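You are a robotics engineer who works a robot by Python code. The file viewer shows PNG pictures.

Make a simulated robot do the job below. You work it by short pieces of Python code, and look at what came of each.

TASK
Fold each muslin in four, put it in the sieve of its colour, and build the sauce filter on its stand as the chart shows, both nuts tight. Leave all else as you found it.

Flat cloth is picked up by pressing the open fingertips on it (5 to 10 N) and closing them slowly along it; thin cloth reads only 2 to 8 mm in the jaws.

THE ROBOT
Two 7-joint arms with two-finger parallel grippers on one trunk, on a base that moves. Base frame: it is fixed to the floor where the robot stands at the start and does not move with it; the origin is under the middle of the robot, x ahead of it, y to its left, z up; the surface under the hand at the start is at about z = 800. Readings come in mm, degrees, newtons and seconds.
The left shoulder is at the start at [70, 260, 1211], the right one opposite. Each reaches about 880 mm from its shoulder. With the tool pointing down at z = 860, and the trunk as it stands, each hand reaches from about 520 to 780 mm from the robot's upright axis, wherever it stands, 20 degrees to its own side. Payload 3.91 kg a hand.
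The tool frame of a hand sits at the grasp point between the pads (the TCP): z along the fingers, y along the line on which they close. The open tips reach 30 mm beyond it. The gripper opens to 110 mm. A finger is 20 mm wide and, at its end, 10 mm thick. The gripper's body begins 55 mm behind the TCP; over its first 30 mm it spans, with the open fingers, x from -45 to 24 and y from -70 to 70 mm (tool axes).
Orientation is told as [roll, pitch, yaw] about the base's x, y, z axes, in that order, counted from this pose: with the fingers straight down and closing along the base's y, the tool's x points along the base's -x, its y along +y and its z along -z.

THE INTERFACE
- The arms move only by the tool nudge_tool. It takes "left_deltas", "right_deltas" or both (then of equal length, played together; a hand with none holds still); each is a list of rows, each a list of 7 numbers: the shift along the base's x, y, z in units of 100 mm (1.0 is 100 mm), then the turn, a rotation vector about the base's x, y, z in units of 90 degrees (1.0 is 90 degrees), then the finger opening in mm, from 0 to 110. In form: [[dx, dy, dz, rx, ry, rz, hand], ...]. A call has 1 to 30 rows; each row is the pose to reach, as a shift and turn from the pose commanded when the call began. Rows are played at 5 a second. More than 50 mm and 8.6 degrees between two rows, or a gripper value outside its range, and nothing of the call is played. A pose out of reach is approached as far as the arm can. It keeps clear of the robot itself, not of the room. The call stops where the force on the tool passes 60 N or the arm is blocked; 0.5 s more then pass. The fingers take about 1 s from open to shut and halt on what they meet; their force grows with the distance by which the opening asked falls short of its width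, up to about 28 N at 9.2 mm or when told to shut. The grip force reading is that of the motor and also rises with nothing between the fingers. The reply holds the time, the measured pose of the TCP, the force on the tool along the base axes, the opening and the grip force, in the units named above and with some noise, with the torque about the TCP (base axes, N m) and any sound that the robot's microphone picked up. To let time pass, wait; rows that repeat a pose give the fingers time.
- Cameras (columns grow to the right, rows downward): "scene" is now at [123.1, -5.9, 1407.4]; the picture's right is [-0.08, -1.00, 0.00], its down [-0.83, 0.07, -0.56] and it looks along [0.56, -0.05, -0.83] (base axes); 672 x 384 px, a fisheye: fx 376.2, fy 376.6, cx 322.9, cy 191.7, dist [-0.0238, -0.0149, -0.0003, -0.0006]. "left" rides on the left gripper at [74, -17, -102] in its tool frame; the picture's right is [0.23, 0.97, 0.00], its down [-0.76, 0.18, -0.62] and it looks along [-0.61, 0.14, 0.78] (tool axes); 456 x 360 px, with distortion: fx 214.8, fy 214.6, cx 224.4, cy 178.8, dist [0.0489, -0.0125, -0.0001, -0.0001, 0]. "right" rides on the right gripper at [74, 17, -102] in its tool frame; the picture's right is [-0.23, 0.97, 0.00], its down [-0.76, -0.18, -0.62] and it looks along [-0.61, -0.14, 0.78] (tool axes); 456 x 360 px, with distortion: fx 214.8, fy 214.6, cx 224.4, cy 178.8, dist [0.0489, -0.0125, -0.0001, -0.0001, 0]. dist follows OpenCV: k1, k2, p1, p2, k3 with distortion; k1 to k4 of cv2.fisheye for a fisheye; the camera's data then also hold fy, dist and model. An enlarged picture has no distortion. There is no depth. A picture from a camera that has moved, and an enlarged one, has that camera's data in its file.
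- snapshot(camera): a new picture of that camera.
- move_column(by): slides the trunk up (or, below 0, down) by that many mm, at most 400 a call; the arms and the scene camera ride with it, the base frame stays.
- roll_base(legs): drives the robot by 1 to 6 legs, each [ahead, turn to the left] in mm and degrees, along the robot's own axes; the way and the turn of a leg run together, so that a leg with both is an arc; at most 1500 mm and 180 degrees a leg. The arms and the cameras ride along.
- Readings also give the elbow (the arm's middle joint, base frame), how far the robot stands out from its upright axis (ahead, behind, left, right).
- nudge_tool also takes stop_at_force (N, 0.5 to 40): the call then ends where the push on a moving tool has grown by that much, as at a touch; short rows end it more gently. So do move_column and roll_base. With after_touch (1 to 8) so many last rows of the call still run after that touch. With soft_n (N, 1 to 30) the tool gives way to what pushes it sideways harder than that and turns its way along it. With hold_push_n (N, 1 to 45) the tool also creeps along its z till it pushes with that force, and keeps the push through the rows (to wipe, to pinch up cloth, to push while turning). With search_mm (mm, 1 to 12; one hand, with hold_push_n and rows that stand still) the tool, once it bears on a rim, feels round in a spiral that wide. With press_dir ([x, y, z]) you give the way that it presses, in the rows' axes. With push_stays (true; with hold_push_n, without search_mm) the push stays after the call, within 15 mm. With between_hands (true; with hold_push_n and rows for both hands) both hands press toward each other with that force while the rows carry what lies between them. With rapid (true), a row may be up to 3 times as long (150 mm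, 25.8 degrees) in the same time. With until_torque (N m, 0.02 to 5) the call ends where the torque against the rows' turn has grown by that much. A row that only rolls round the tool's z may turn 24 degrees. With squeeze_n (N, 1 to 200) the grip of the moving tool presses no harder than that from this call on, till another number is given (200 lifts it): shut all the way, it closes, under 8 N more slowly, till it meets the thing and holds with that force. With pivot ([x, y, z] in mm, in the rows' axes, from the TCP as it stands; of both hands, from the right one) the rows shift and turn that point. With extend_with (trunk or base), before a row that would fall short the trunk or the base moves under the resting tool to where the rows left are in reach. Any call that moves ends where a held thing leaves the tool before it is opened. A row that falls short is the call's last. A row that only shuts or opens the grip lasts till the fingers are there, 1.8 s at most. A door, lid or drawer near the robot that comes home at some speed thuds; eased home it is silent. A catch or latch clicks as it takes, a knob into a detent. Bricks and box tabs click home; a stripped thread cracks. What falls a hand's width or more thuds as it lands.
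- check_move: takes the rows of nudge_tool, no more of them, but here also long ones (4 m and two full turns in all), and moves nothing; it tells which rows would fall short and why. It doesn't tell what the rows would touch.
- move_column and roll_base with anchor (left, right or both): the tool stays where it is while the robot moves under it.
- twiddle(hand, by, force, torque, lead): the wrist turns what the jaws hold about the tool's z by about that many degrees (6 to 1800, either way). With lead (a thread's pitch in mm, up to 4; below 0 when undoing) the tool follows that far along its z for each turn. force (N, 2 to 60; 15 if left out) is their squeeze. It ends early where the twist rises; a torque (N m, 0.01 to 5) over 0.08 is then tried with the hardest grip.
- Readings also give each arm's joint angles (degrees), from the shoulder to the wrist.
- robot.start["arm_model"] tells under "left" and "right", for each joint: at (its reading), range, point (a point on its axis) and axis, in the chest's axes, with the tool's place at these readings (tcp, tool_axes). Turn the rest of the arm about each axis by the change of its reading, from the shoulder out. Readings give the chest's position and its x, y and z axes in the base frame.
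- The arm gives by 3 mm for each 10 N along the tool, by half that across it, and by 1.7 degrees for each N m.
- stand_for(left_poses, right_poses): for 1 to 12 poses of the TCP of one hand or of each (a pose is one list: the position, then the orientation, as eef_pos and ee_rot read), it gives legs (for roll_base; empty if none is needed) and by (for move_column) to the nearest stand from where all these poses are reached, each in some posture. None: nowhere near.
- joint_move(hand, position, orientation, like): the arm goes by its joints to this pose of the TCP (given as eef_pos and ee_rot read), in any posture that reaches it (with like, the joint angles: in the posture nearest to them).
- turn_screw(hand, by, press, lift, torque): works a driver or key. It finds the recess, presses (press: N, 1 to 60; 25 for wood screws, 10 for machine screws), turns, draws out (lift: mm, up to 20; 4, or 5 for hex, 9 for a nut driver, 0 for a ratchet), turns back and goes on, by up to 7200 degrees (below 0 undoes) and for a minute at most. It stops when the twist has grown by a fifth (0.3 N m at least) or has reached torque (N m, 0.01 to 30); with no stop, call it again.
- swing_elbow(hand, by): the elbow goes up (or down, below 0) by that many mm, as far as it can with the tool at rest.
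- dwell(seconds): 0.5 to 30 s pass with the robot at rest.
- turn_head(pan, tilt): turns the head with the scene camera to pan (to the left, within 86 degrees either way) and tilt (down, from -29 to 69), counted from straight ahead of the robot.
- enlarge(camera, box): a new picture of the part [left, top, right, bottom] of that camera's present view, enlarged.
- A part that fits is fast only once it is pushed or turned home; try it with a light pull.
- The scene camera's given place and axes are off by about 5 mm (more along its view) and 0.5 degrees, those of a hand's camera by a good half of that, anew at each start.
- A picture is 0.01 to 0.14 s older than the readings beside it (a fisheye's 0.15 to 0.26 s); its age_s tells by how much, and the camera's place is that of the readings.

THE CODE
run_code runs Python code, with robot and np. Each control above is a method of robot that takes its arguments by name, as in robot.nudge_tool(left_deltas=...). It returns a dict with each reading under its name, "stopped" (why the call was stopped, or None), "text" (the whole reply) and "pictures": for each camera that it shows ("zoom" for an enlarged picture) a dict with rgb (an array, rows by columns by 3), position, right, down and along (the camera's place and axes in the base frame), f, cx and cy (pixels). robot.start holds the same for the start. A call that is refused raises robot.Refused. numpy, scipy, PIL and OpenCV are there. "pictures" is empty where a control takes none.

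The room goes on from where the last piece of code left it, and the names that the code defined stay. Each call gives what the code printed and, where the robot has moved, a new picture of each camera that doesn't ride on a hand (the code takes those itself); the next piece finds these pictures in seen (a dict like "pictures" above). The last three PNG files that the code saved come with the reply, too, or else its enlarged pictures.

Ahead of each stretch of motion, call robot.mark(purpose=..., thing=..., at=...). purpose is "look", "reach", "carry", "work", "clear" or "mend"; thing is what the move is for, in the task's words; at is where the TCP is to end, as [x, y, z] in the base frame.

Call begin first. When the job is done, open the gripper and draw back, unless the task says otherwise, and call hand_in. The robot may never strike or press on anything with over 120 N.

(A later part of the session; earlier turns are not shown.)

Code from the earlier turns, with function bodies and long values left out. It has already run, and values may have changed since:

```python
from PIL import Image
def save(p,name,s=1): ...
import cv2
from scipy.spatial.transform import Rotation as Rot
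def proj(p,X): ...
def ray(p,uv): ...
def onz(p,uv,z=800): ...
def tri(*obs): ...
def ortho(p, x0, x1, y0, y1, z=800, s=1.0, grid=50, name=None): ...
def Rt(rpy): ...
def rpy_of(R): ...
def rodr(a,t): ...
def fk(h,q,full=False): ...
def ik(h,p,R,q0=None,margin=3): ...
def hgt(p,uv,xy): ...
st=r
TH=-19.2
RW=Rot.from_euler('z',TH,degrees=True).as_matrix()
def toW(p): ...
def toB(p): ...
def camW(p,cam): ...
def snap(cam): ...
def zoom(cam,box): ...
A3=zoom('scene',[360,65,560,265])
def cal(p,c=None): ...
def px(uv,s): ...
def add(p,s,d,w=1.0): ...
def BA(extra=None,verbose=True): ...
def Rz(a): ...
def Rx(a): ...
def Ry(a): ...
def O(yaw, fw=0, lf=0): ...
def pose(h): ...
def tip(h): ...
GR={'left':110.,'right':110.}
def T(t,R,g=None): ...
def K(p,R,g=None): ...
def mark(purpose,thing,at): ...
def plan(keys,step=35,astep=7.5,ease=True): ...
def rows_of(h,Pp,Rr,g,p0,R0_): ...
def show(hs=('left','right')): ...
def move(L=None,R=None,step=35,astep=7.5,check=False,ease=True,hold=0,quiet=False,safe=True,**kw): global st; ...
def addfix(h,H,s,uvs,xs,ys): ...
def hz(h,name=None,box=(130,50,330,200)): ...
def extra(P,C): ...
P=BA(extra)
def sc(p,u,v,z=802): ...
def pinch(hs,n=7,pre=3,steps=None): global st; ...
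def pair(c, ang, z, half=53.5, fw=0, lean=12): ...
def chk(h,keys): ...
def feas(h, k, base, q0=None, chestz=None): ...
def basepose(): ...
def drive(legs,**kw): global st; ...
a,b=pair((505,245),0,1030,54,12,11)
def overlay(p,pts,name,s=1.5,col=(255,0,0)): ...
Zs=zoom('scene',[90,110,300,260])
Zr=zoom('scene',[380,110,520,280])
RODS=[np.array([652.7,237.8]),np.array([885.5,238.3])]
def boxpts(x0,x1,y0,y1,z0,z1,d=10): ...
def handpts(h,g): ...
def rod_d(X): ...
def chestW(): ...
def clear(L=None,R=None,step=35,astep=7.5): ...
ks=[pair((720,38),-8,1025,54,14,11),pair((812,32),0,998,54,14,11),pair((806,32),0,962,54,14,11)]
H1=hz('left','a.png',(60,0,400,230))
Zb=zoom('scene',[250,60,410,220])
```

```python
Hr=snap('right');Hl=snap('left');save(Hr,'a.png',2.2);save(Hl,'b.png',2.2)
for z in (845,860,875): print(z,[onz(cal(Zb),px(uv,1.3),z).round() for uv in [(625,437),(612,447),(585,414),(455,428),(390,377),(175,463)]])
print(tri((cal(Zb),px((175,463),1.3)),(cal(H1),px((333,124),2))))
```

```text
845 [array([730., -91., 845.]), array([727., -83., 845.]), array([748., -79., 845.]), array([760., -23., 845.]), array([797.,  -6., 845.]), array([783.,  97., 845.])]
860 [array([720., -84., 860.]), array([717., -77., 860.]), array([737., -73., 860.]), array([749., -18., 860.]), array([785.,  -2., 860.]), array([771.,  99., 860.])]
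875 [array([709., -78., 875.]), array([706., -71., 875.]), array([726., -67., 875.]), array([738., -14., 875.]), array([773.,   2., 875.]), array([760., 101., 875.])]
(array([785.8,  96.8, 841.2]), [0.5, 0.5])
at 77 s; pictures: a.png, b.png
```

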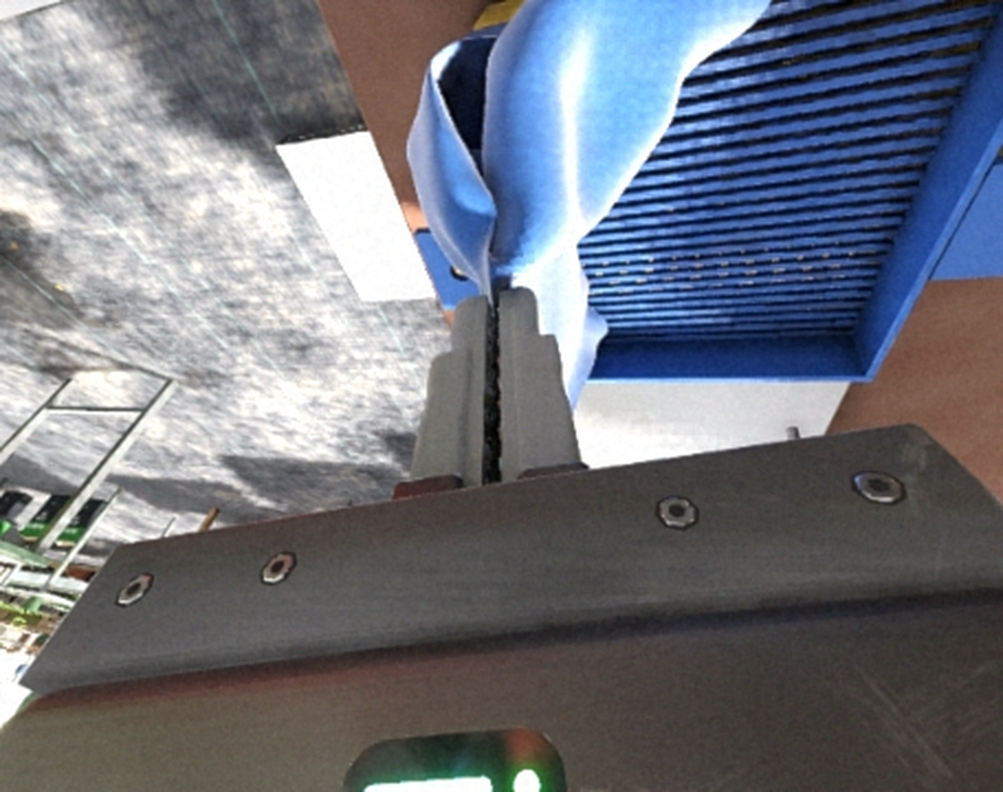

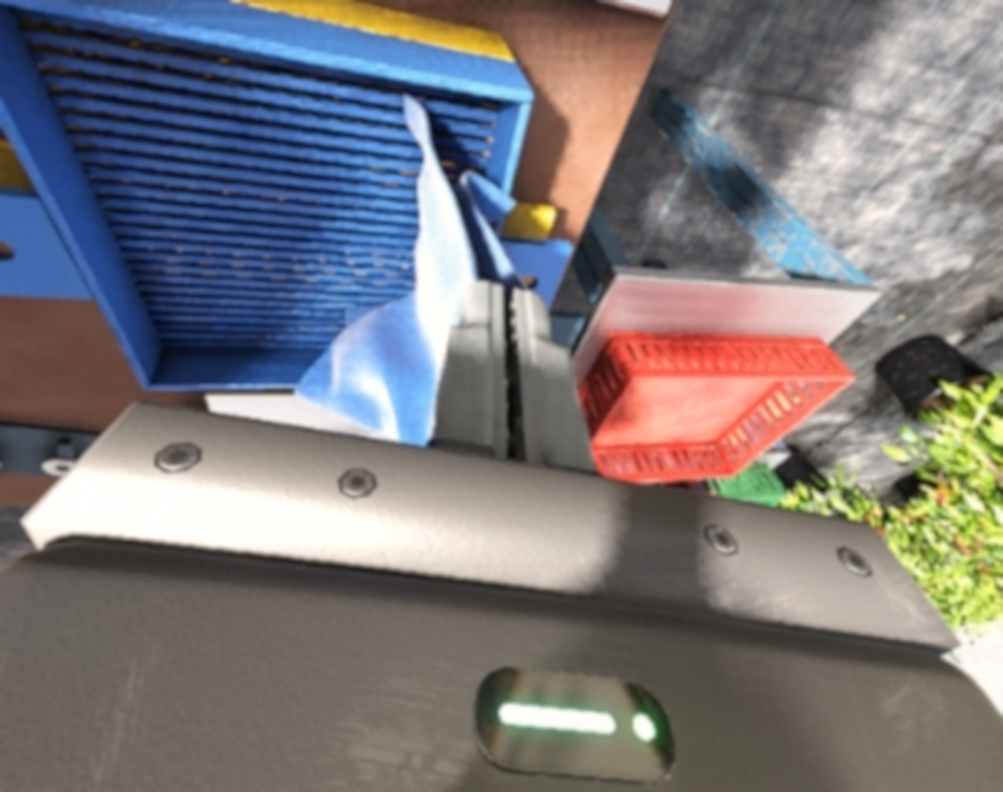

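```python
ks=[pair((800,36),0,1040,54,20,11),pair((740,45),-8,1085,54,22,11),pair((630,60),-20,1090,54,22,11)]
mark('mend','blue muslin',[640,120,1118])
clear(L=[k[0] for k in ks],R=[k[1] for k in ks])
move(L=[k[0] for k in ks],R=[k[1] for k in ks],step=22)
drive([[-125,20]]);show()
Zb=zoom('scene',[240,70,410,240]);save(Zb,'c.png',1.3)
H1=hz('left','a.png',(60,0,400,230));H2=hz('right','b.png',(60,0,400,230))
```

```text
left rod-hand 99 (row 0) rod-arm 200 (row 0) zmin 975 ikerr 0.0 [ 107.   16. -100.  124.  -73.  -14.  105.]
right rod-hand 225 (row 8) rod-arm 314 (row 0) zmin 975 ikerr 0.0 [ 109.   14. -103.  123.  -69.  -13.  106.]
left tcp [ 639.8  120.2 1117.1] tip [ 648.3  111.1 1089.8] rpy [  22.5  -10.2 -113.8] F [-0.2  0.  -0.4] T [-0.02 -0.03  0.05] open 2.1 gf 28.1 q [109, 16, -104, 125, -69, -14, 106]
right tcp [ 599.5    7.8 1117.2] tip [ 611.9    9.6 1089.9] rpy [-22.4 -10.5  74.4] F [0.1 0.9 0.3] T [-0.11  0.08 -0.02] open 2.1 gf 28.0 q [108, 15, -103, 123, -69, -14, 106]
t 80.3 stopped: None ["left joints allow a turn about the tool's z of: [280.0, -60.0]", "right joints allow a turn about the tool's z of: [60.0, -280.0]"] chest [ 169.  224. 1313.]
base [ 48.4 242.6  -0.4] None
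left tcp [ 526.   309.4 1117. ] tip [ 537.1  303.9 1089.7] rpy [ 22.3 -10.  -93.7] F [-0.1 -0.  -0.1] T [ 0.02  0.02 -0.02] open 2.1 gf 27.4 q [109, 16, -104, 124, -69, -14, 106]
right tcp [ 526.7  189.8 1116.8] tip [ 537.6  195.7 1089.5] rpy [-22.3 -10.6  94.5] F [-0.1  0.6  0. ] T [-0.05  0.   -0.07] open 2.1 gf 28.2 q [108, 15, -103, 123, -69, -14, 106]
t 82.5 stopped: None [] chest [  48.  243. 1313.]
at 84 s; pictures: scene, c.png, a.png, b.png
```

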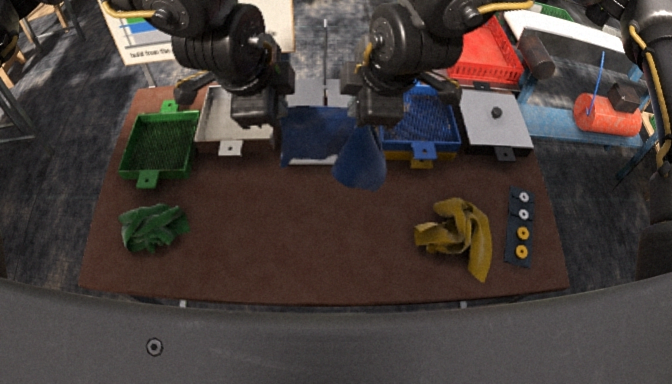

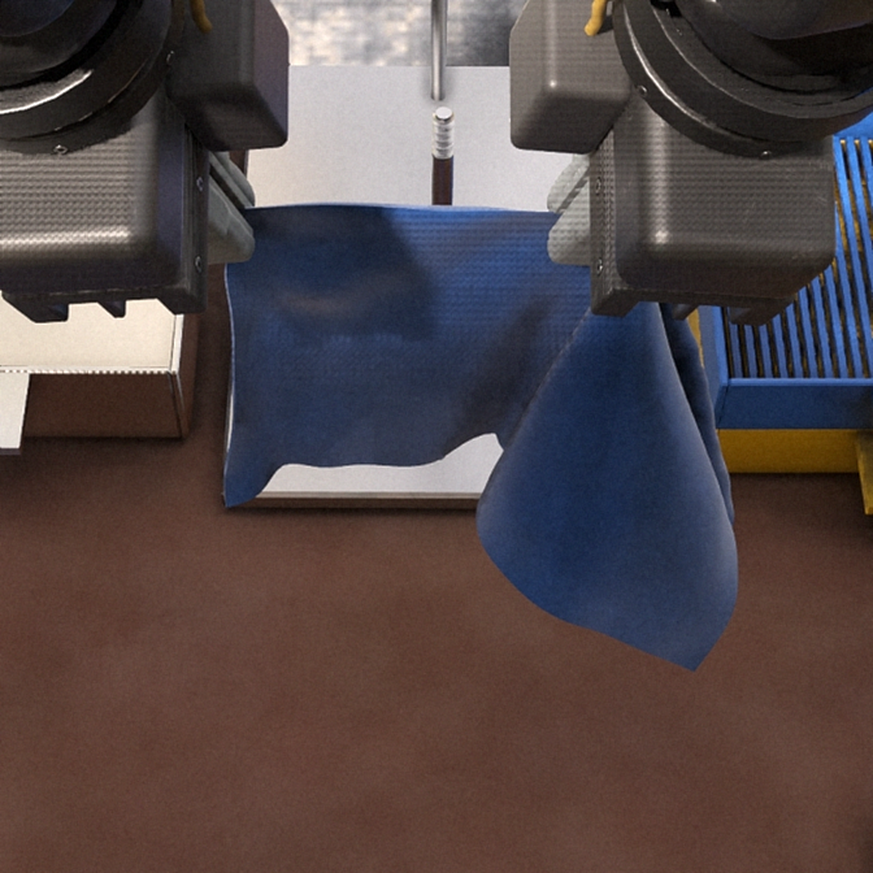

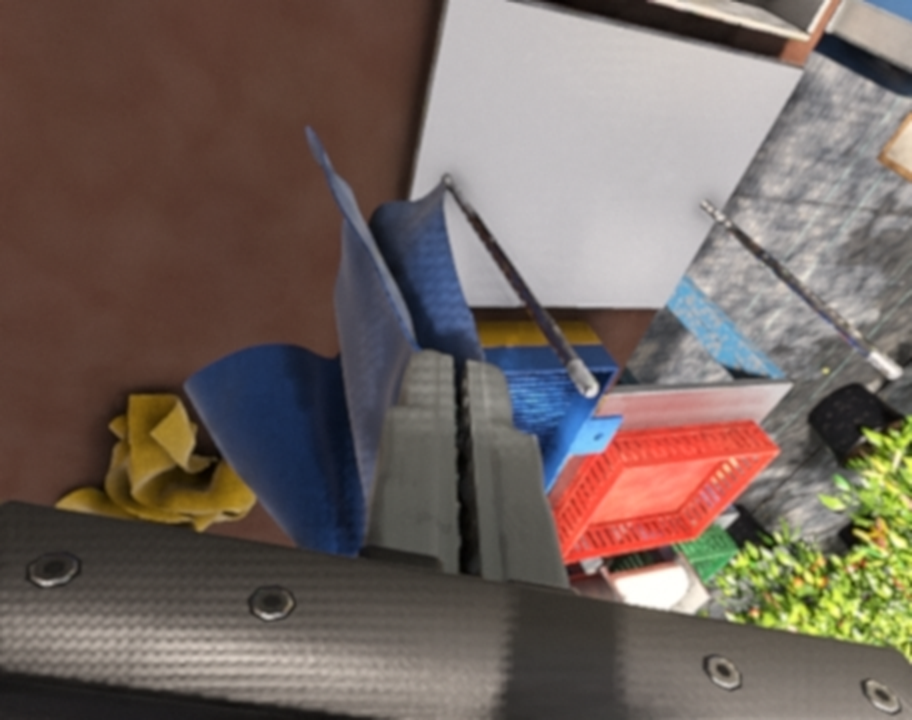

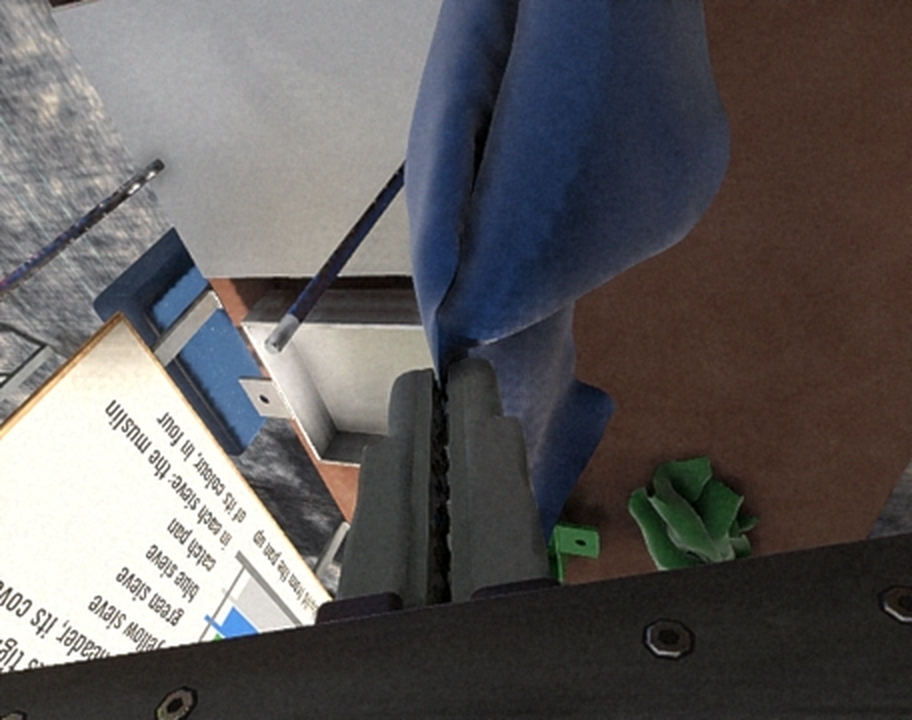

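```python
ks=[pair((440,270),0,1040,54,22,11),pair((405,280),0,985,54,15,11),pair((440,282),0,925,54,8,11),pair((505,284),0,858,54,0,11),pair((562,285),0,818,54,0,11)]
mark('mend','blue muslin',[562,345,847])
clear(L=[k[0] for k in ks],R=[k[1] for k in ks])
move(L=[k[0] for k in ks],R=[k[1] for k in ks],step=[22,18,18,18,14])
Zb=zoom('scene',[205,145,405,325])
ortho(cal(Zb),300,640,60,460,z=804,s=2.5,name='c.png');
```

```text
left rod-hand 87 (row 12) rod-arm 131 (row 12) zmin 816 ikerr 7.1 [  91.    5. -145.   87.  -24.    5.   84.]
right rod-hand 15 (row 12) rod-arm 66 (row 12) zmin 816 ikerr 0.0 [  79.    4. -118.   77.  -49.   -1.   74.]
left tcp [560.8 345.  847.2] tip [560.9 339.3 817.8] rpy [  0.2 -11.  -90.2] F [-0.1 -0.1 -0.1] T [ 0.02 -0.03  0.  ] open 2.1 gf 27.6 q [82, 14, -124, 85, -44, -1, 71]
right tcp [561.2 226.2 847.8] tip [561.3 231.8 818.3] rpy [ -0.3 -10.7  90.3] F [-0.3  0.1  0.3] T [-0.02 -0.04 -0.01] open 2.1 gf 27.8 q [79, 4, -116, 76, -51, -2, 73]
t 89.0 stopped: None ["left joints allow a turn about the tool's z of: [250.0, -120.0]", "right joints allow a turn about the tool's z of: [120.0, -260.0]"] chest [  47.  244. 1314.]
at 89 s; pictures: scene, c.png
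```

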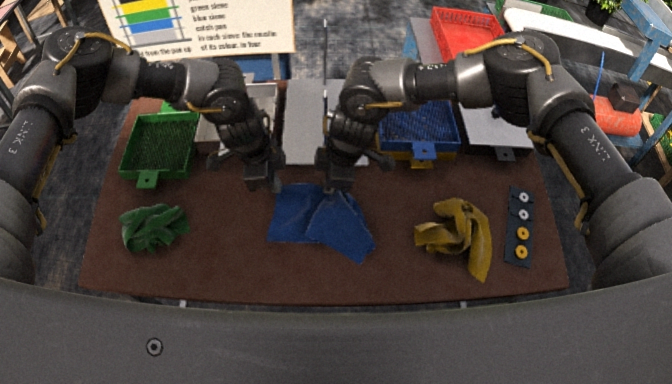

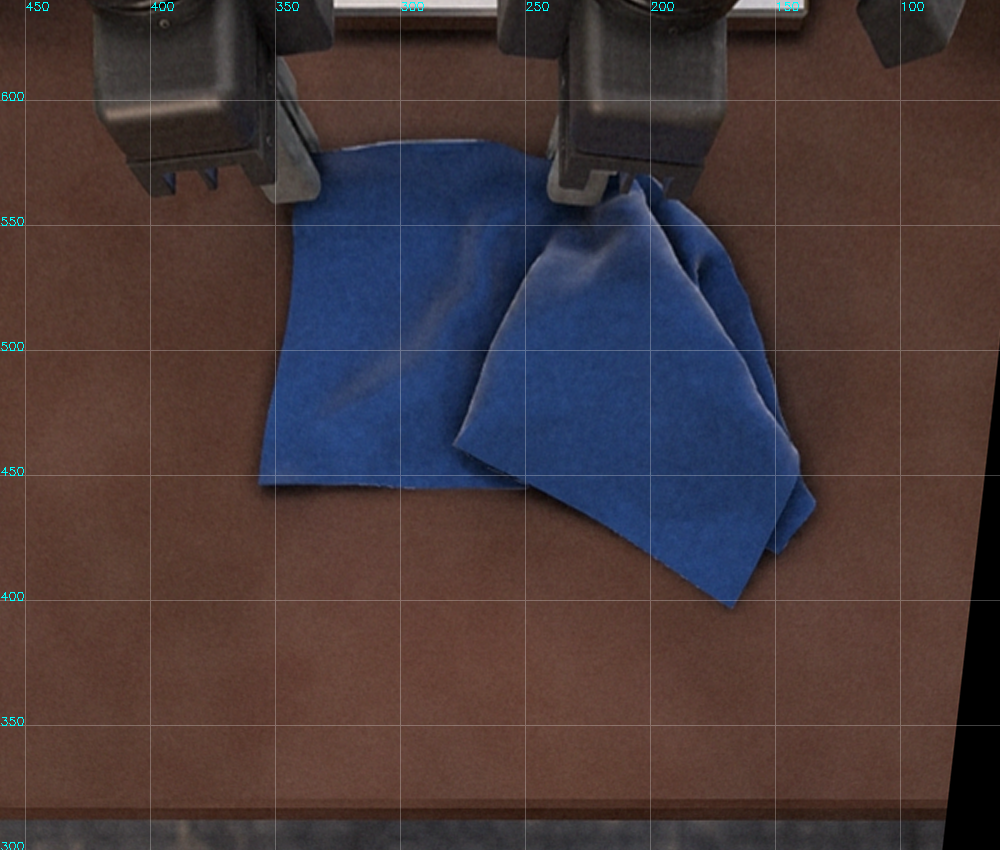

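```python
mark('mend','blue muslin',[466,342,855])
move(L=[T([561,339,820],O(-90,0,-11),24),T([545,342,850],O(-90,0,-7),30),T([480,342,845],O(-90,0,-2),30),T([467,342,825],O(-90),30)],
     R=[T([561,231,820],O(90,0,11),24),T([540,222,855],O(85,0,7),30),T([440,178,848],O(65,0,2),30),T([420,171,825],O(60),30)],step=[5,18,28,15])
H1=hz('left','a.png',(110,40,330,200));H2=hz('right','b.png',(110,40,330,200))
Zb=zoom('scene',[205,145,405,325])
ortho(cal(Zb),300,640,60,460,z=804,s=2.5,name='c.png');
```

```text
left tcp [467.3 342.4 855.1] tip [467.2 342.3 825.1] rpy [ -0.1  -0.2 -89.8] F [ 0.1 -0.1  0.1] T [0.   0.02 0.  ] open 28.8 gf 0.0 q [84, 8, -125, 102, -55, -13, 92]
right tcp [419.8 170.8 855.2] tip [419.7 171.  825.2] rpy [ 0.3 -0.1 59.7] F [-0.2 -0.2  0. ] T [ 0.01 -0.01  0.  ] open 29.0 gf 0.0 q [77, 7, -116, 107, -67, -20, 129]
t 91.6 stopped: None ["left joints allow a turn about the tool's z of: [270.0, -90.0]", "right joints allow a turn about the tool's z of: [40.0, -310.0]"] chest [  47.  244. 1313.]
at 92 s; pictures: scene, a.png, b.png, c.png
```

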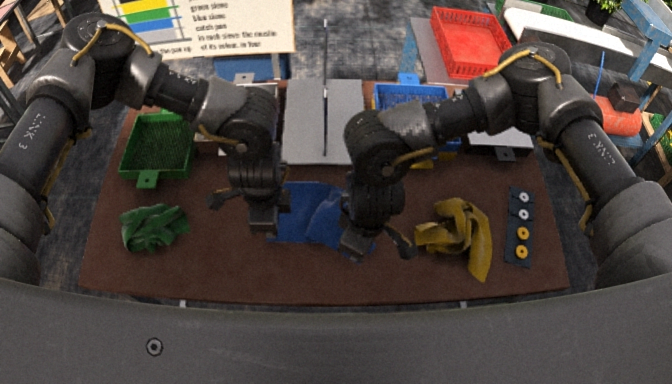

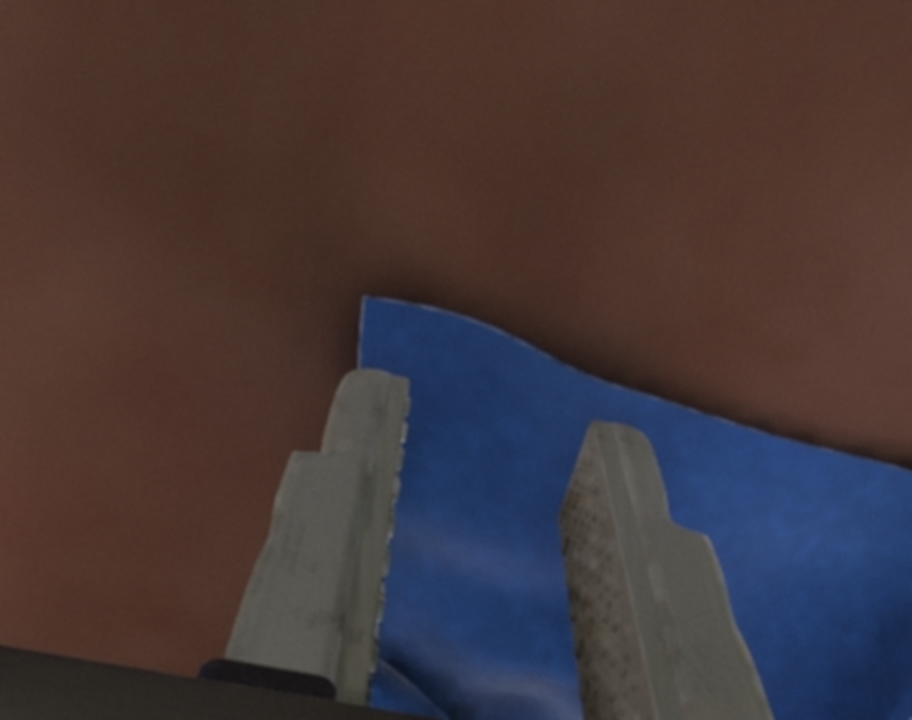

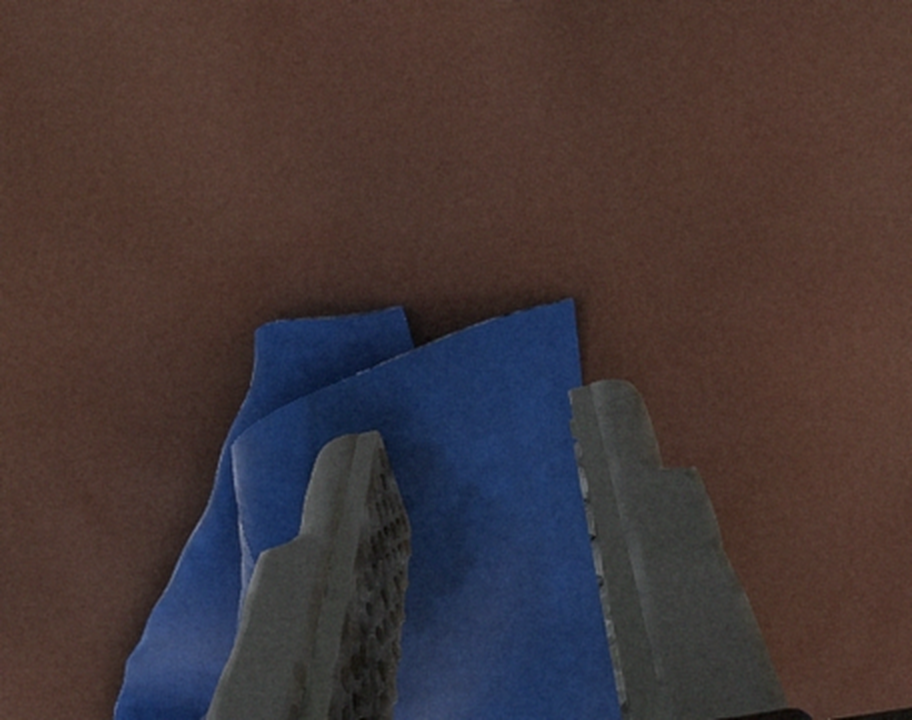

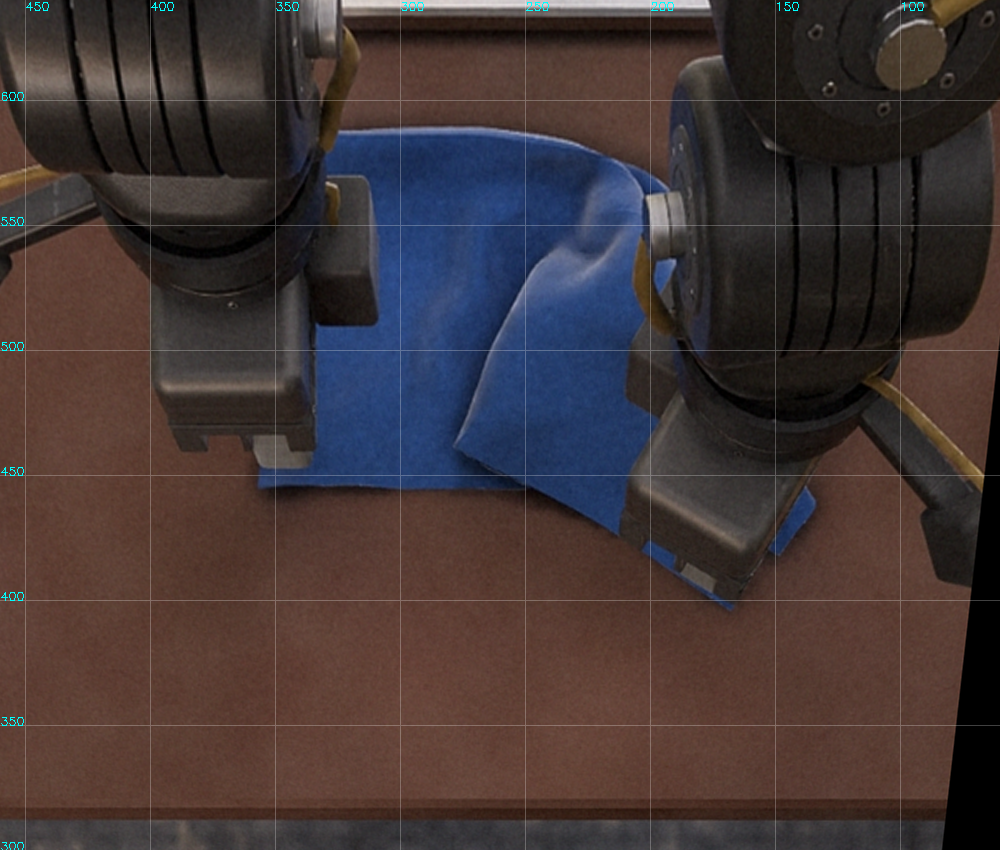

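```python
print(tri(sc(Zb,445.5,356.5,804),(cal(H1),px((364,295),2))),tri(sc(Zb,396.5,167,804),(cal(H2),px((573,297),2))))
mark('mend','blue muslin',[464,341,832])
move(L=[T([463,341,805],O(-90))],R=[T([419,171,805],O(60))],step=8,ease=False,quiet=True)
pinch(['left','right'],n=6,steps=(.5,1))
H1=hz('left','a.png',(150,80,300,190));H2=hz('right','b.png',(150,80,300,190))
```

```text
(array([442.8, 356.2, 808.8]), [0.8, 0.8]) (array([396. , 167.1, 805.1]), [0.1, 0.1])
left tcp [463.2 340.8 832.2] tip [463.3 340.8 802.2] rpy [  0.3   0.  -90.3] F [0.9 0.5 5.8] T [-0.04  0.02 -0.01] open 0.0 gf 22.5 q [81, 8, -126, 100, -54, -15, 90]
right tcp [419.3 171.1 832.7] tip [419.4 171.1 802.7] rpy [-0.3 -0.1 60.2] F [ 0.  -1.   5.9] T [-0.01 -0.03 -0.01] open 0.0 gf 21.9 q [74, 7, -117, 104, -65, -22, 126]
t 95.0 stopped: None ["left joints allow a turn about the tool's z of: [270.0, -90.0]", "right joints allow a turn about the tool's z of: [50.0, -310.0]"] chest [  46.  244. 1313.]
at 95 s; pictures: scene, a.png, b.png
```

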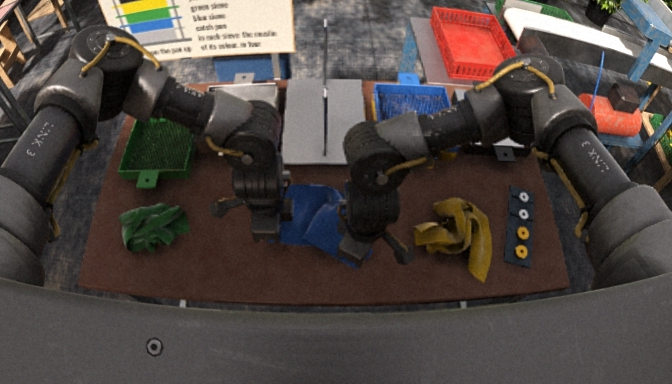

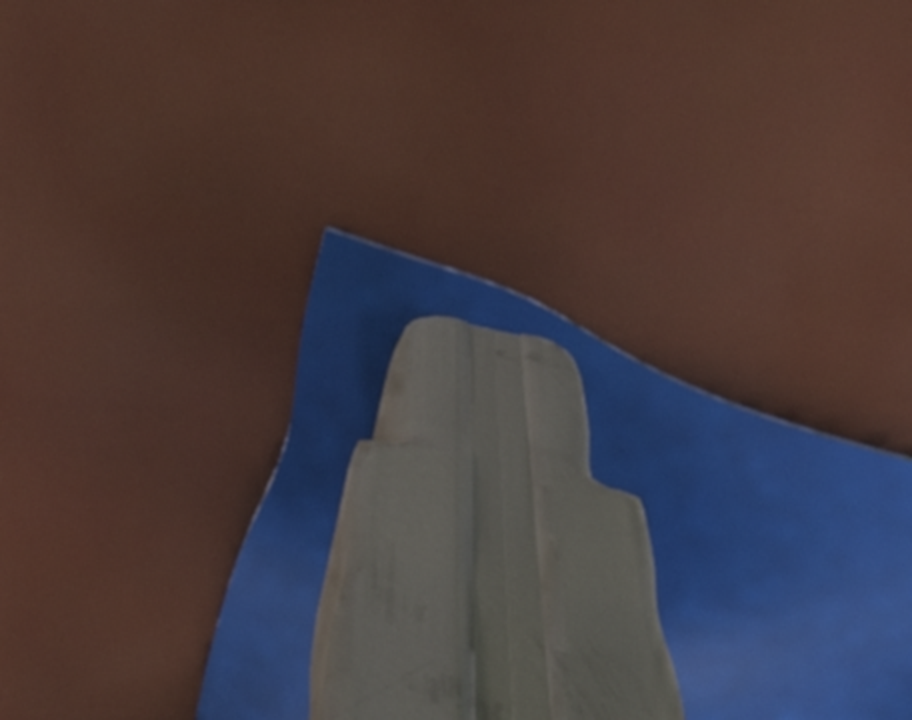

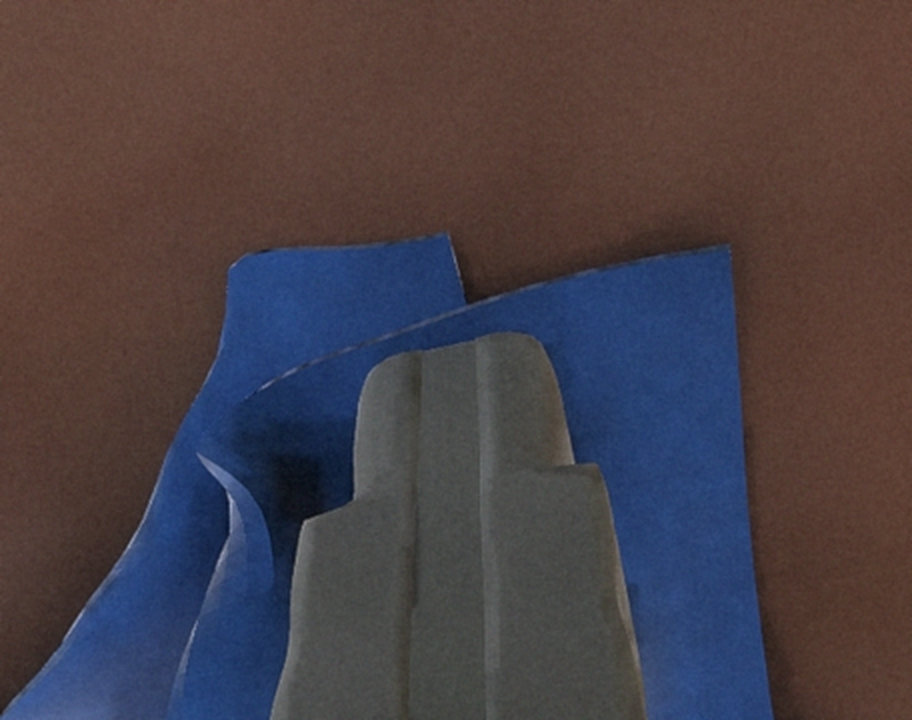

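```python
cB=onz(cal(H2),px((730,245),2),802);cB2=onz(cal(H2),px((768,715),2),802);print(cB,cB2,onz(cal(H2),px((448,234),2),802))
cA=onz(cal(H1),px((327,227),2),805);print(cA)
e=(cB2-cB)/np.linalg.norm(cB2-cB);n=np.array([e[1],-e[0],0]);pB=cB+13*e+20*n;yb=np.degrees(np.arctan2(n[1],n[0]));print(pB,yb)
def pinch(hs,n=7,pre=3,d=4.0,**kw2):
    global st
    kw={};k=int(np.ceil(max(GR[h] for h in hs)/d))
    for h in hs:
        g0=GR[h];gs=[g for g in np.linspace(g0,0,k+1)[1:]];gs=[g for i,g in enumerate(gs) if i not in (k-2,)]
        kw[h+'_deltas']=[[0,0,0,0,0,0,float(g)] for g in [g0]*pre+gs]
    st=robot.nudge_tool(hold_push_n=n,**kw,**kw2)
    for h in hs: GR[h]=0.
    show(hs)
OB=O(90+yb)
mark('mend','blue muslin',[465,341,832])
move(L=[T([463,341,814],O(-90),0),T([465,341,814],O(-90),38),T([465,341,805],O(-90))],R=[T([419,171,814],O(60),0),T([pB[0],pB[1],814],OB,36),T([pB[0],pB[1],805],OB)],step=[8,4,6],ease=False,quiet=True)
pinch(['left','right'],n=8)
H1=hz('left','a.png',(150,80,300,190));H2=hz('right','b.png',(150,80,300,190))
```

```text
[386.72105945 174.44534238 802.        ] [420.98544488 231.50582172 802.        ] [407.07303581 154.08903295 802.        ]
[443.60373115 358.55723806 805.        ]
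[410.55967163 175.29420587 802.        ] -30.98449739250585
left tcp [464.7 340.9 832.4] tip [464.7 341.  802.4] rpy [  0.    0.2 -89.7] F [ 0.1 -0.7  7.8] T [-0.08 -0.02  0.02] open 3.8 gf 22.8 q [81, 8, -125, 99, -55, -14, 90]
right tcp [410.3 175.1 833.1] tip [410.6 175.  803.1] rpy [-0.4 -0.1 59. ] F [ 0.6 -0.3  8.2] T [-0.02 -0.05  0.  ] open 0.0 gf 11.2 q [74, 6, -117, 105, -66, -23, 129]
t 106.0 stopped: None ["left joints allow a turn about the tool's z of: [270.0, -90.0]", "right joints allow a turn about the tool's z of: [50.0, -310.0]"] chest [  46.  244. 1313.]
at 106 s; pictures: scene, a.png, b.png
```

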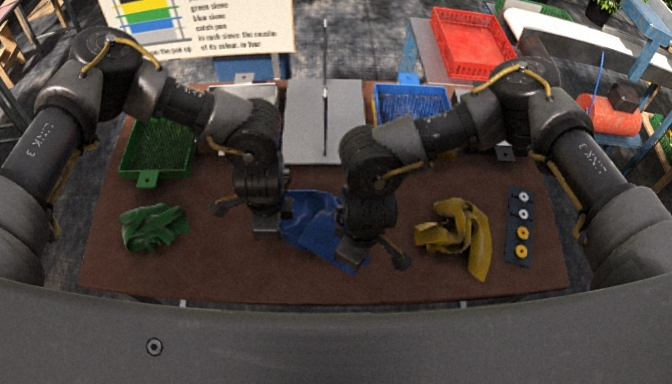

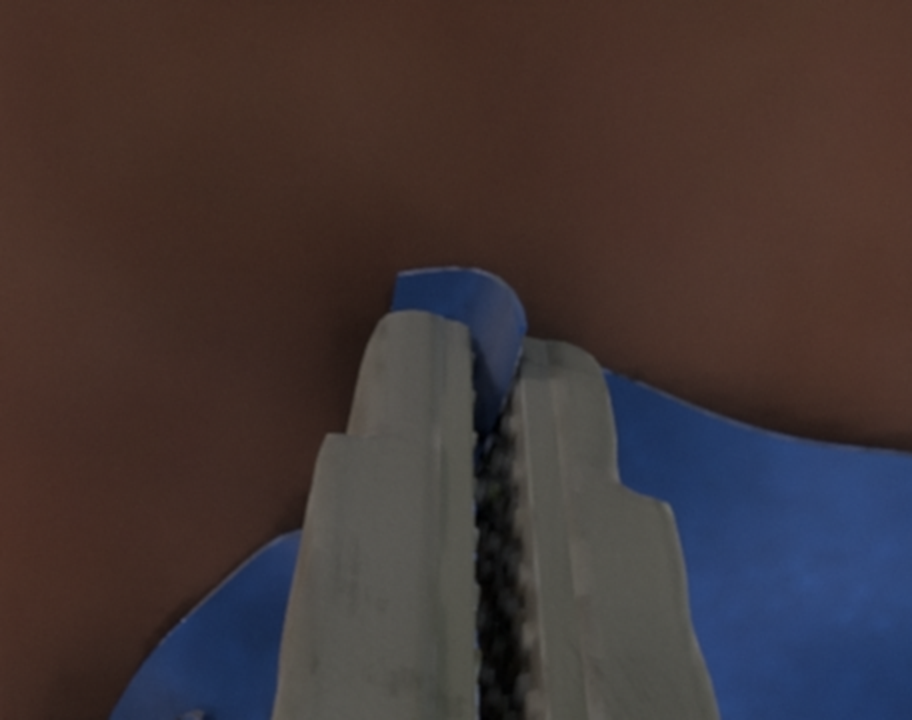

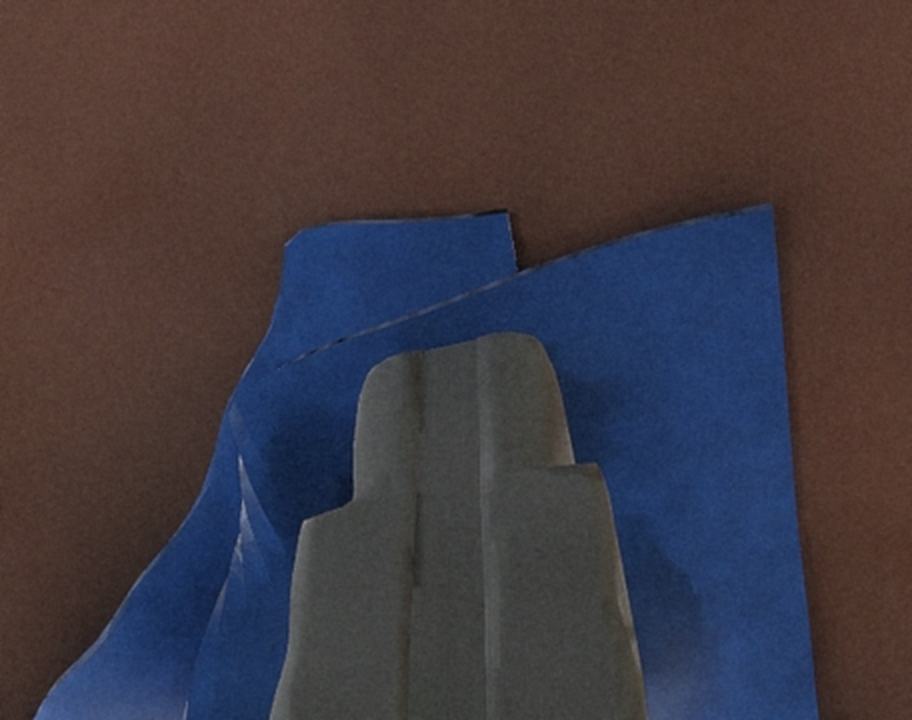

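```python
cB=onz(cal(H2),px((773,204),2),802);cB2=onz(cal(H2),px((818,715),2),802);print(cB,cB2,onz(cal(H2),px((510,212),2),802))
e=(cB2-cB)/np.linalg.norm(cB2-cB);n=np.array([e[1],-e[0],0]);pB=cB+13*e+19*n;yb=np.degrees(np.arctan2(n[1],n[0]));print(pB,yb)
def cop(h):
    p,R=pose(h);F=toW(st[h+'_wrist_force']);M=toW(st[h+'_torque'])*1000
    d=30*R[:,2];M2=M-np.cross(d,F);r=np.array([-M2[1],M2[0],0])/max(F[2],.5)
    print(h,'Fz %.1f'%F[2],'cop along closing axis %.1f'%(r@R[:,1]),'across %.1f'%(r@R[:,0]),'y axis',R[:,1].round(2))
def press(hs,n=7,k=3):
    global st
    st=robot.nudge_tool(hold_push_n=n,**{h+'_deltas':[[0,0,0,0,0,0,GR[h]]]*k for h in hs});show(hs)
    for h in hs: cop(h)
OB=Rz(yb)@O(90,2.5)
mark('mend','blue muslin',[pB[0],pB[1],832])
move(R=[T([410,175,813],O(59),0),T([pB[0],pB[1],813],OB,36),T([pB[0],pB[1],805],OB)],step=[8,4,6],ease=False,quiet=True)
press(['right'],8)
H2=hz('right','b.png',(150,80,300,190))
```

```text
[372.34489953 178.96785181 802.        ] [408.77692534 240.52683955 802.        ] [391.91587057 161.28617836 802.        ]
[395.31701278 180.4784851  802.        ] -30.61802329630308
right tcp [393.9 181.1 832.3] tip [394.7 180.4 802.3] rpy [-2.1  0.2 59.1] F [ 0.  -0.3  7.7] T [-0.04 -0.11  0.  ] open 35.9 gf 0.0 q [72, 4, -117, 107, -69, -26, 134]
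t 108.6 stopped: None ["right joints allow a turn about the tool's z of: [40.0, -310.0]"] chest [  45.  244. 1313.]
right Fz 7.7 cop along closing axis -12.7 across -4.3 y axis [-0.86  0.51 -0.04]
at 109 s; pictures: scene, b.png
```

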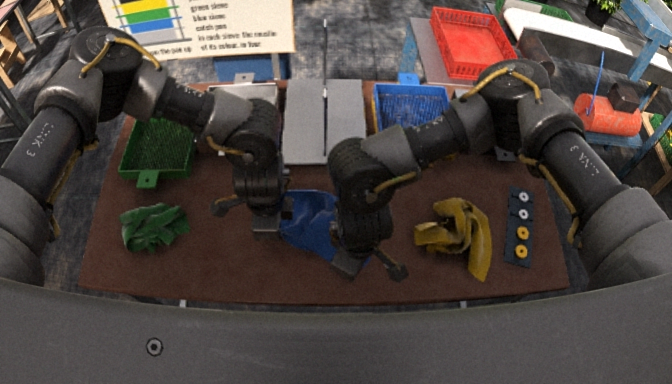

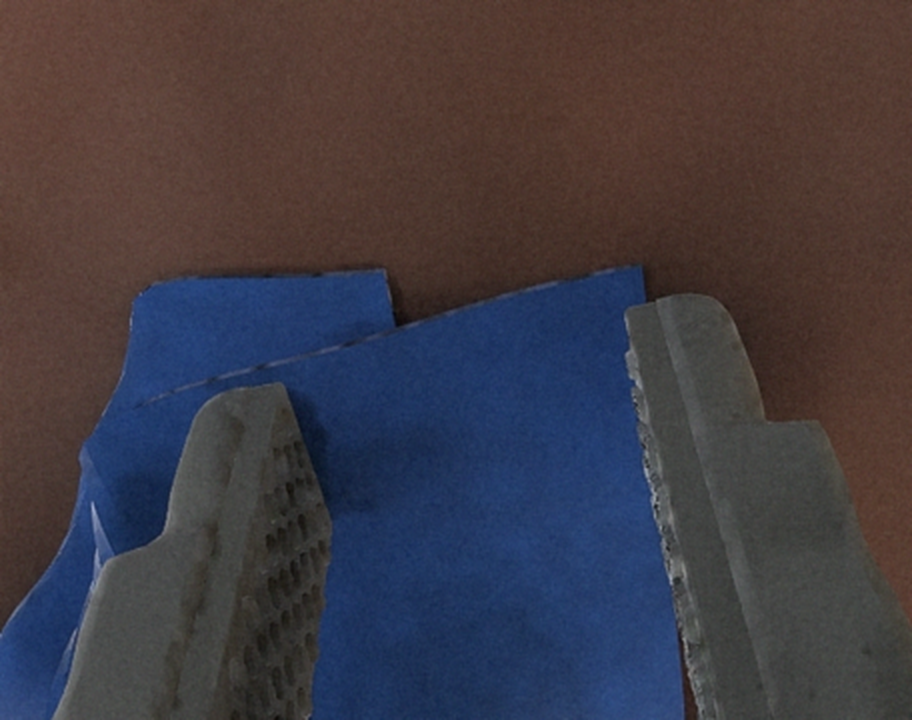

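```python
p,R=pose('right');ax=-R[:,0]
Rn=Rot.from_rotvec(np.radians(1.6)*ax).as_matrix()@R
if Rn[2,1]>R[2,1]: ax=-ax
rv=toB(np.radians(1.6)*ax)/(np.pi/2)
k=9;gs=list(np.linspace(36,0,k+1)[1:]);del gs[-2]
st=robot.nudge_tool(right_deltas=[[0,0,0,*map(float,rv),float(g)] for g in [36,36,36]+gs],hold_push_n=8);GR['right']=0.
show(['right']);cop('right')
H2=hz('right','b.png',(150,80,300,190))
```

```text
right tcp [394.4 181.2 834. ] tip [396.1 180.  804.1] rpy [-3.9  0.4 59.5] F [ 2.5 -0.9 14.2] T [-0.18  0.    0.03] open 2.1 gf 28.1 q [73, 3, -118, 107, -71, -27, 136]
t 117.7 stopped: None ["right joints allow a turn about the tool's z of: [40.0, -310.0]"] chest [  45.  244. 1313.]
right Fz 14.2 cop along closing axis 1.2 across 11.8 y axis [-0.86  0.51 -0.07]
at 118 s; pictures: scene, b.png
```

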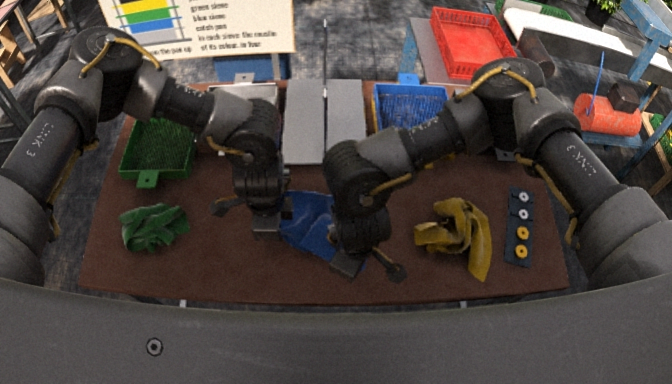

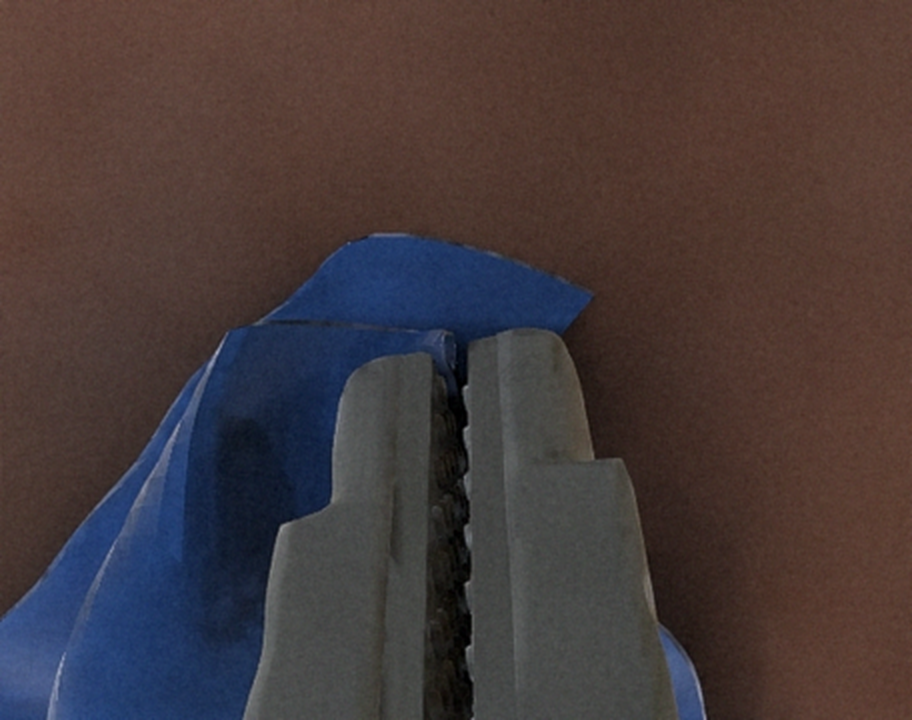

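```python
mark('mend','blue muslin',[420,400,1115])
move(L=[T([462,345,850],O(-90)),T([440,385,960],O(-90,8)),T([430,400,1088],O(-90,20))],R=[T([400,176,850],O(65)),T([420,160,960],O(80,8)),T([430,153,1088],O(90,20))],step=[15,22,22],hold=2)
Zb=zoom('scene',[180,70,440,330]);save(Zb,'c.png',1.3)
H1=hz('left','a.png',(60,0,400,230));H2=hz('right','b.png',(60,0,400,230))
```

```text
Traceback (most recent call last):
  File "code50", line 3, in <module>
    move(L=[T([462,345,850],O(-90)),T([440,385,960],O(-90,8)),T([430,400,1088],O(-90,20))],R=[T([400,176,850],O(65)),T([420,160,960],O(80,8)),T([430,153,1088],O(90,20))],step=[15,22,22],hold=2)
    ~~~~^^^^^^^^^^^^^^^^^^^^^^^^^^^^^^^^^^^^^^^^^^^^^^^^^^^^^^^^^^^^^^^^^^^^^^^^^^^^^^^^^^^^^^^^^^^^^^^^^^^^^^^^^^^^^^^^^^^^^^^^^^^^^^^^^^^^^^^^^^^^^^^^^^^^^^^^^^^^^^^^^^^^^^^^^^^^^^^^^^^^^^^^^
  File "code16", line 54, in move
    if 'short' in t: raise RuntimeError('not played: '+t)
                     ^^^^^^^^^^^^^^^^^^^^^^^^^^^^^^^^^^^^
RuntimeError: not played: left hand would fall short: row 14, 15, 16 (row 14: joint 3, 4 at its end (1 is at the shoulder); short by 6.0 mm and 1.0 degrees; the last pose is in reach with the trunk moved by 100.0 mm; with extend_with the robot looks for a place from which the rows are in reach)
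at 118 s; pictures: scene
```

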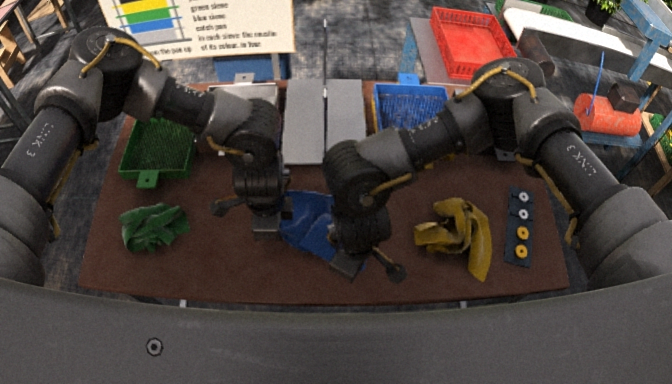

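```python
def two(u,z,fw=0,vc=280,half=124,lean=0): return T([u,vc+half,z],O(-90,fw,-lean)),T([u,vc-half,z],O(90,fw,lean))
def chk2(ks,dz=0):
    kw={}
    for i,h in enumerate(('left','right')):
        p0,R0_=pose(h)
        kw[h+'_deltas']=[[float(x) for x in np.r_[toB(k[i][0]-[0,0,dz]-p0)/100,toB(Rot.from_matrix(k[i][1]@R0_.T).as_rotvec())/(np.pi/2),0]] for k in ks]
    return robot.check_move(**kw)['text']
for dz in (0,100):
  for fw in (0,15):
    print(dz,fw,chk2([two(470,950,0),two(480,1088,10),two(400,1088,fw),two(330,1040,fw),two(290,1000,fw),two(290,950,fw),two(400,930,fw),two(540,920,0),two(460,880,0),two(380,815,0)],dz)[:400])
```

```text
0 0 left hand would fall short: row 4, 5, 6, 7 (row 4: joint 4 at its end (1 is at the shoulder); short by 60.0 mm and 0.0 degrees; another posture of the arm reaches the last pose; with extend_with the robot looks for a place from which the rows are in reach)
right hand would fall short: row 4, 5, 6 (row 4: joint 4 at its end (1 is at the shoulder); short by 7.0 mm and 0.0 degrees; another posture of
0 15 left hand would fall short: row 3, 4, 5, 6, 7 (row 3: joint 3, 4 at its end (1 is at the shoulder); short by 30.0 mm and 2.0 degrees; another posture of the arm reaches the last pose; with extend_with the robot looks for a place from which the rows are in reach)
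right hand would fall short: row 4, 5, 6, 7 (row 4: joint 4 at its end (1 is at the shoulder); short by 81.0 mm and 0.0 degrees; another 
100 0 every row is in reach
100 15 left hand would fall short: row 3, 4, 5, 6 (row 3: joint 3, 4 at its end (1 is at the shoulder); short by 9.0 mm and 1.0 degrees; another posture of the arm reaches the last pose; with extend_with the robot looks for a place from which the rows are in reach)
right hand would fall short: row 4, 5 (row 4: joint 2, 4 at its end (1 is at the shoulder); short by 11.0 mm and 0.0 degrees; another posture
at 118 s; pictures: scene
```

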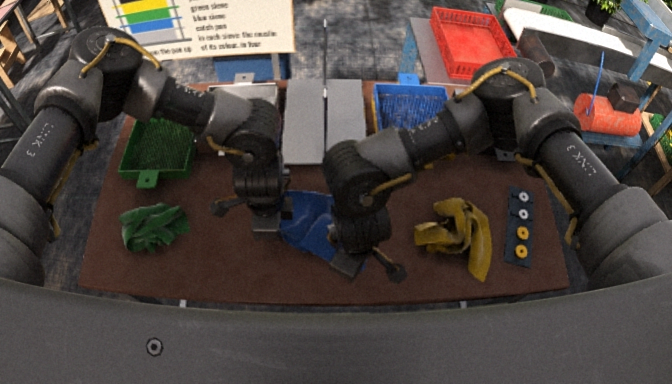

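```python
def column(by,**kw):
    global st
    st=robot.move_column(by=by,**kw);print('chest',toW(st['chest position']).round(),st['stopped'])
mark('mend','blue muslin',[400,404,1118])
column(100)
a,b=two(420,1000,0,280,116);c,d=two(400,1090,0,280,124)
move(L=[a,c],R=[b,d],step=20,hold=2)
Zb=zoom('scene',[200,90,420,310]);save(Zb,'c.png',1.3)
H1=hz('left','a.png',(60,0,400,230));H2=hz('right','b.png',(60,0,400,230))
```

```text
chest [  47.  244. 1413.] None
left tcp [ 399.6  404.  1120.1] tip [ 399.4  403.8 1090.1] rpy [ -0.4  -0.3 -90.1] F [ 0.4 -2.7 -0.3] T [-0.05  0.06  0.03] open 3.8 gf 23.0 q [104, 19, -118, 137, -64, -7, 113]
right tcp [ 399.6  156.5 1120.4] tip [ 399.6  156.7 1090.4] rpy [ 0.1 -0.3 89.6] F [-0.1  2.7  0.3] T [ 0.05 -0.   -0.03] open 2.1 gf 28.0 q [99, 9, -109, 131, -71, -4, 120]
t 122.8 stopped: None ["left joints allow a turn about the tool's z of: [280.0, -60.0]", "right joints allow a turn about the tool's z of: [50.0, -290.0]"] chest [  47.  244. 1415.]
at 124 s; pictures: scene, c.png, a.png, b.png
```

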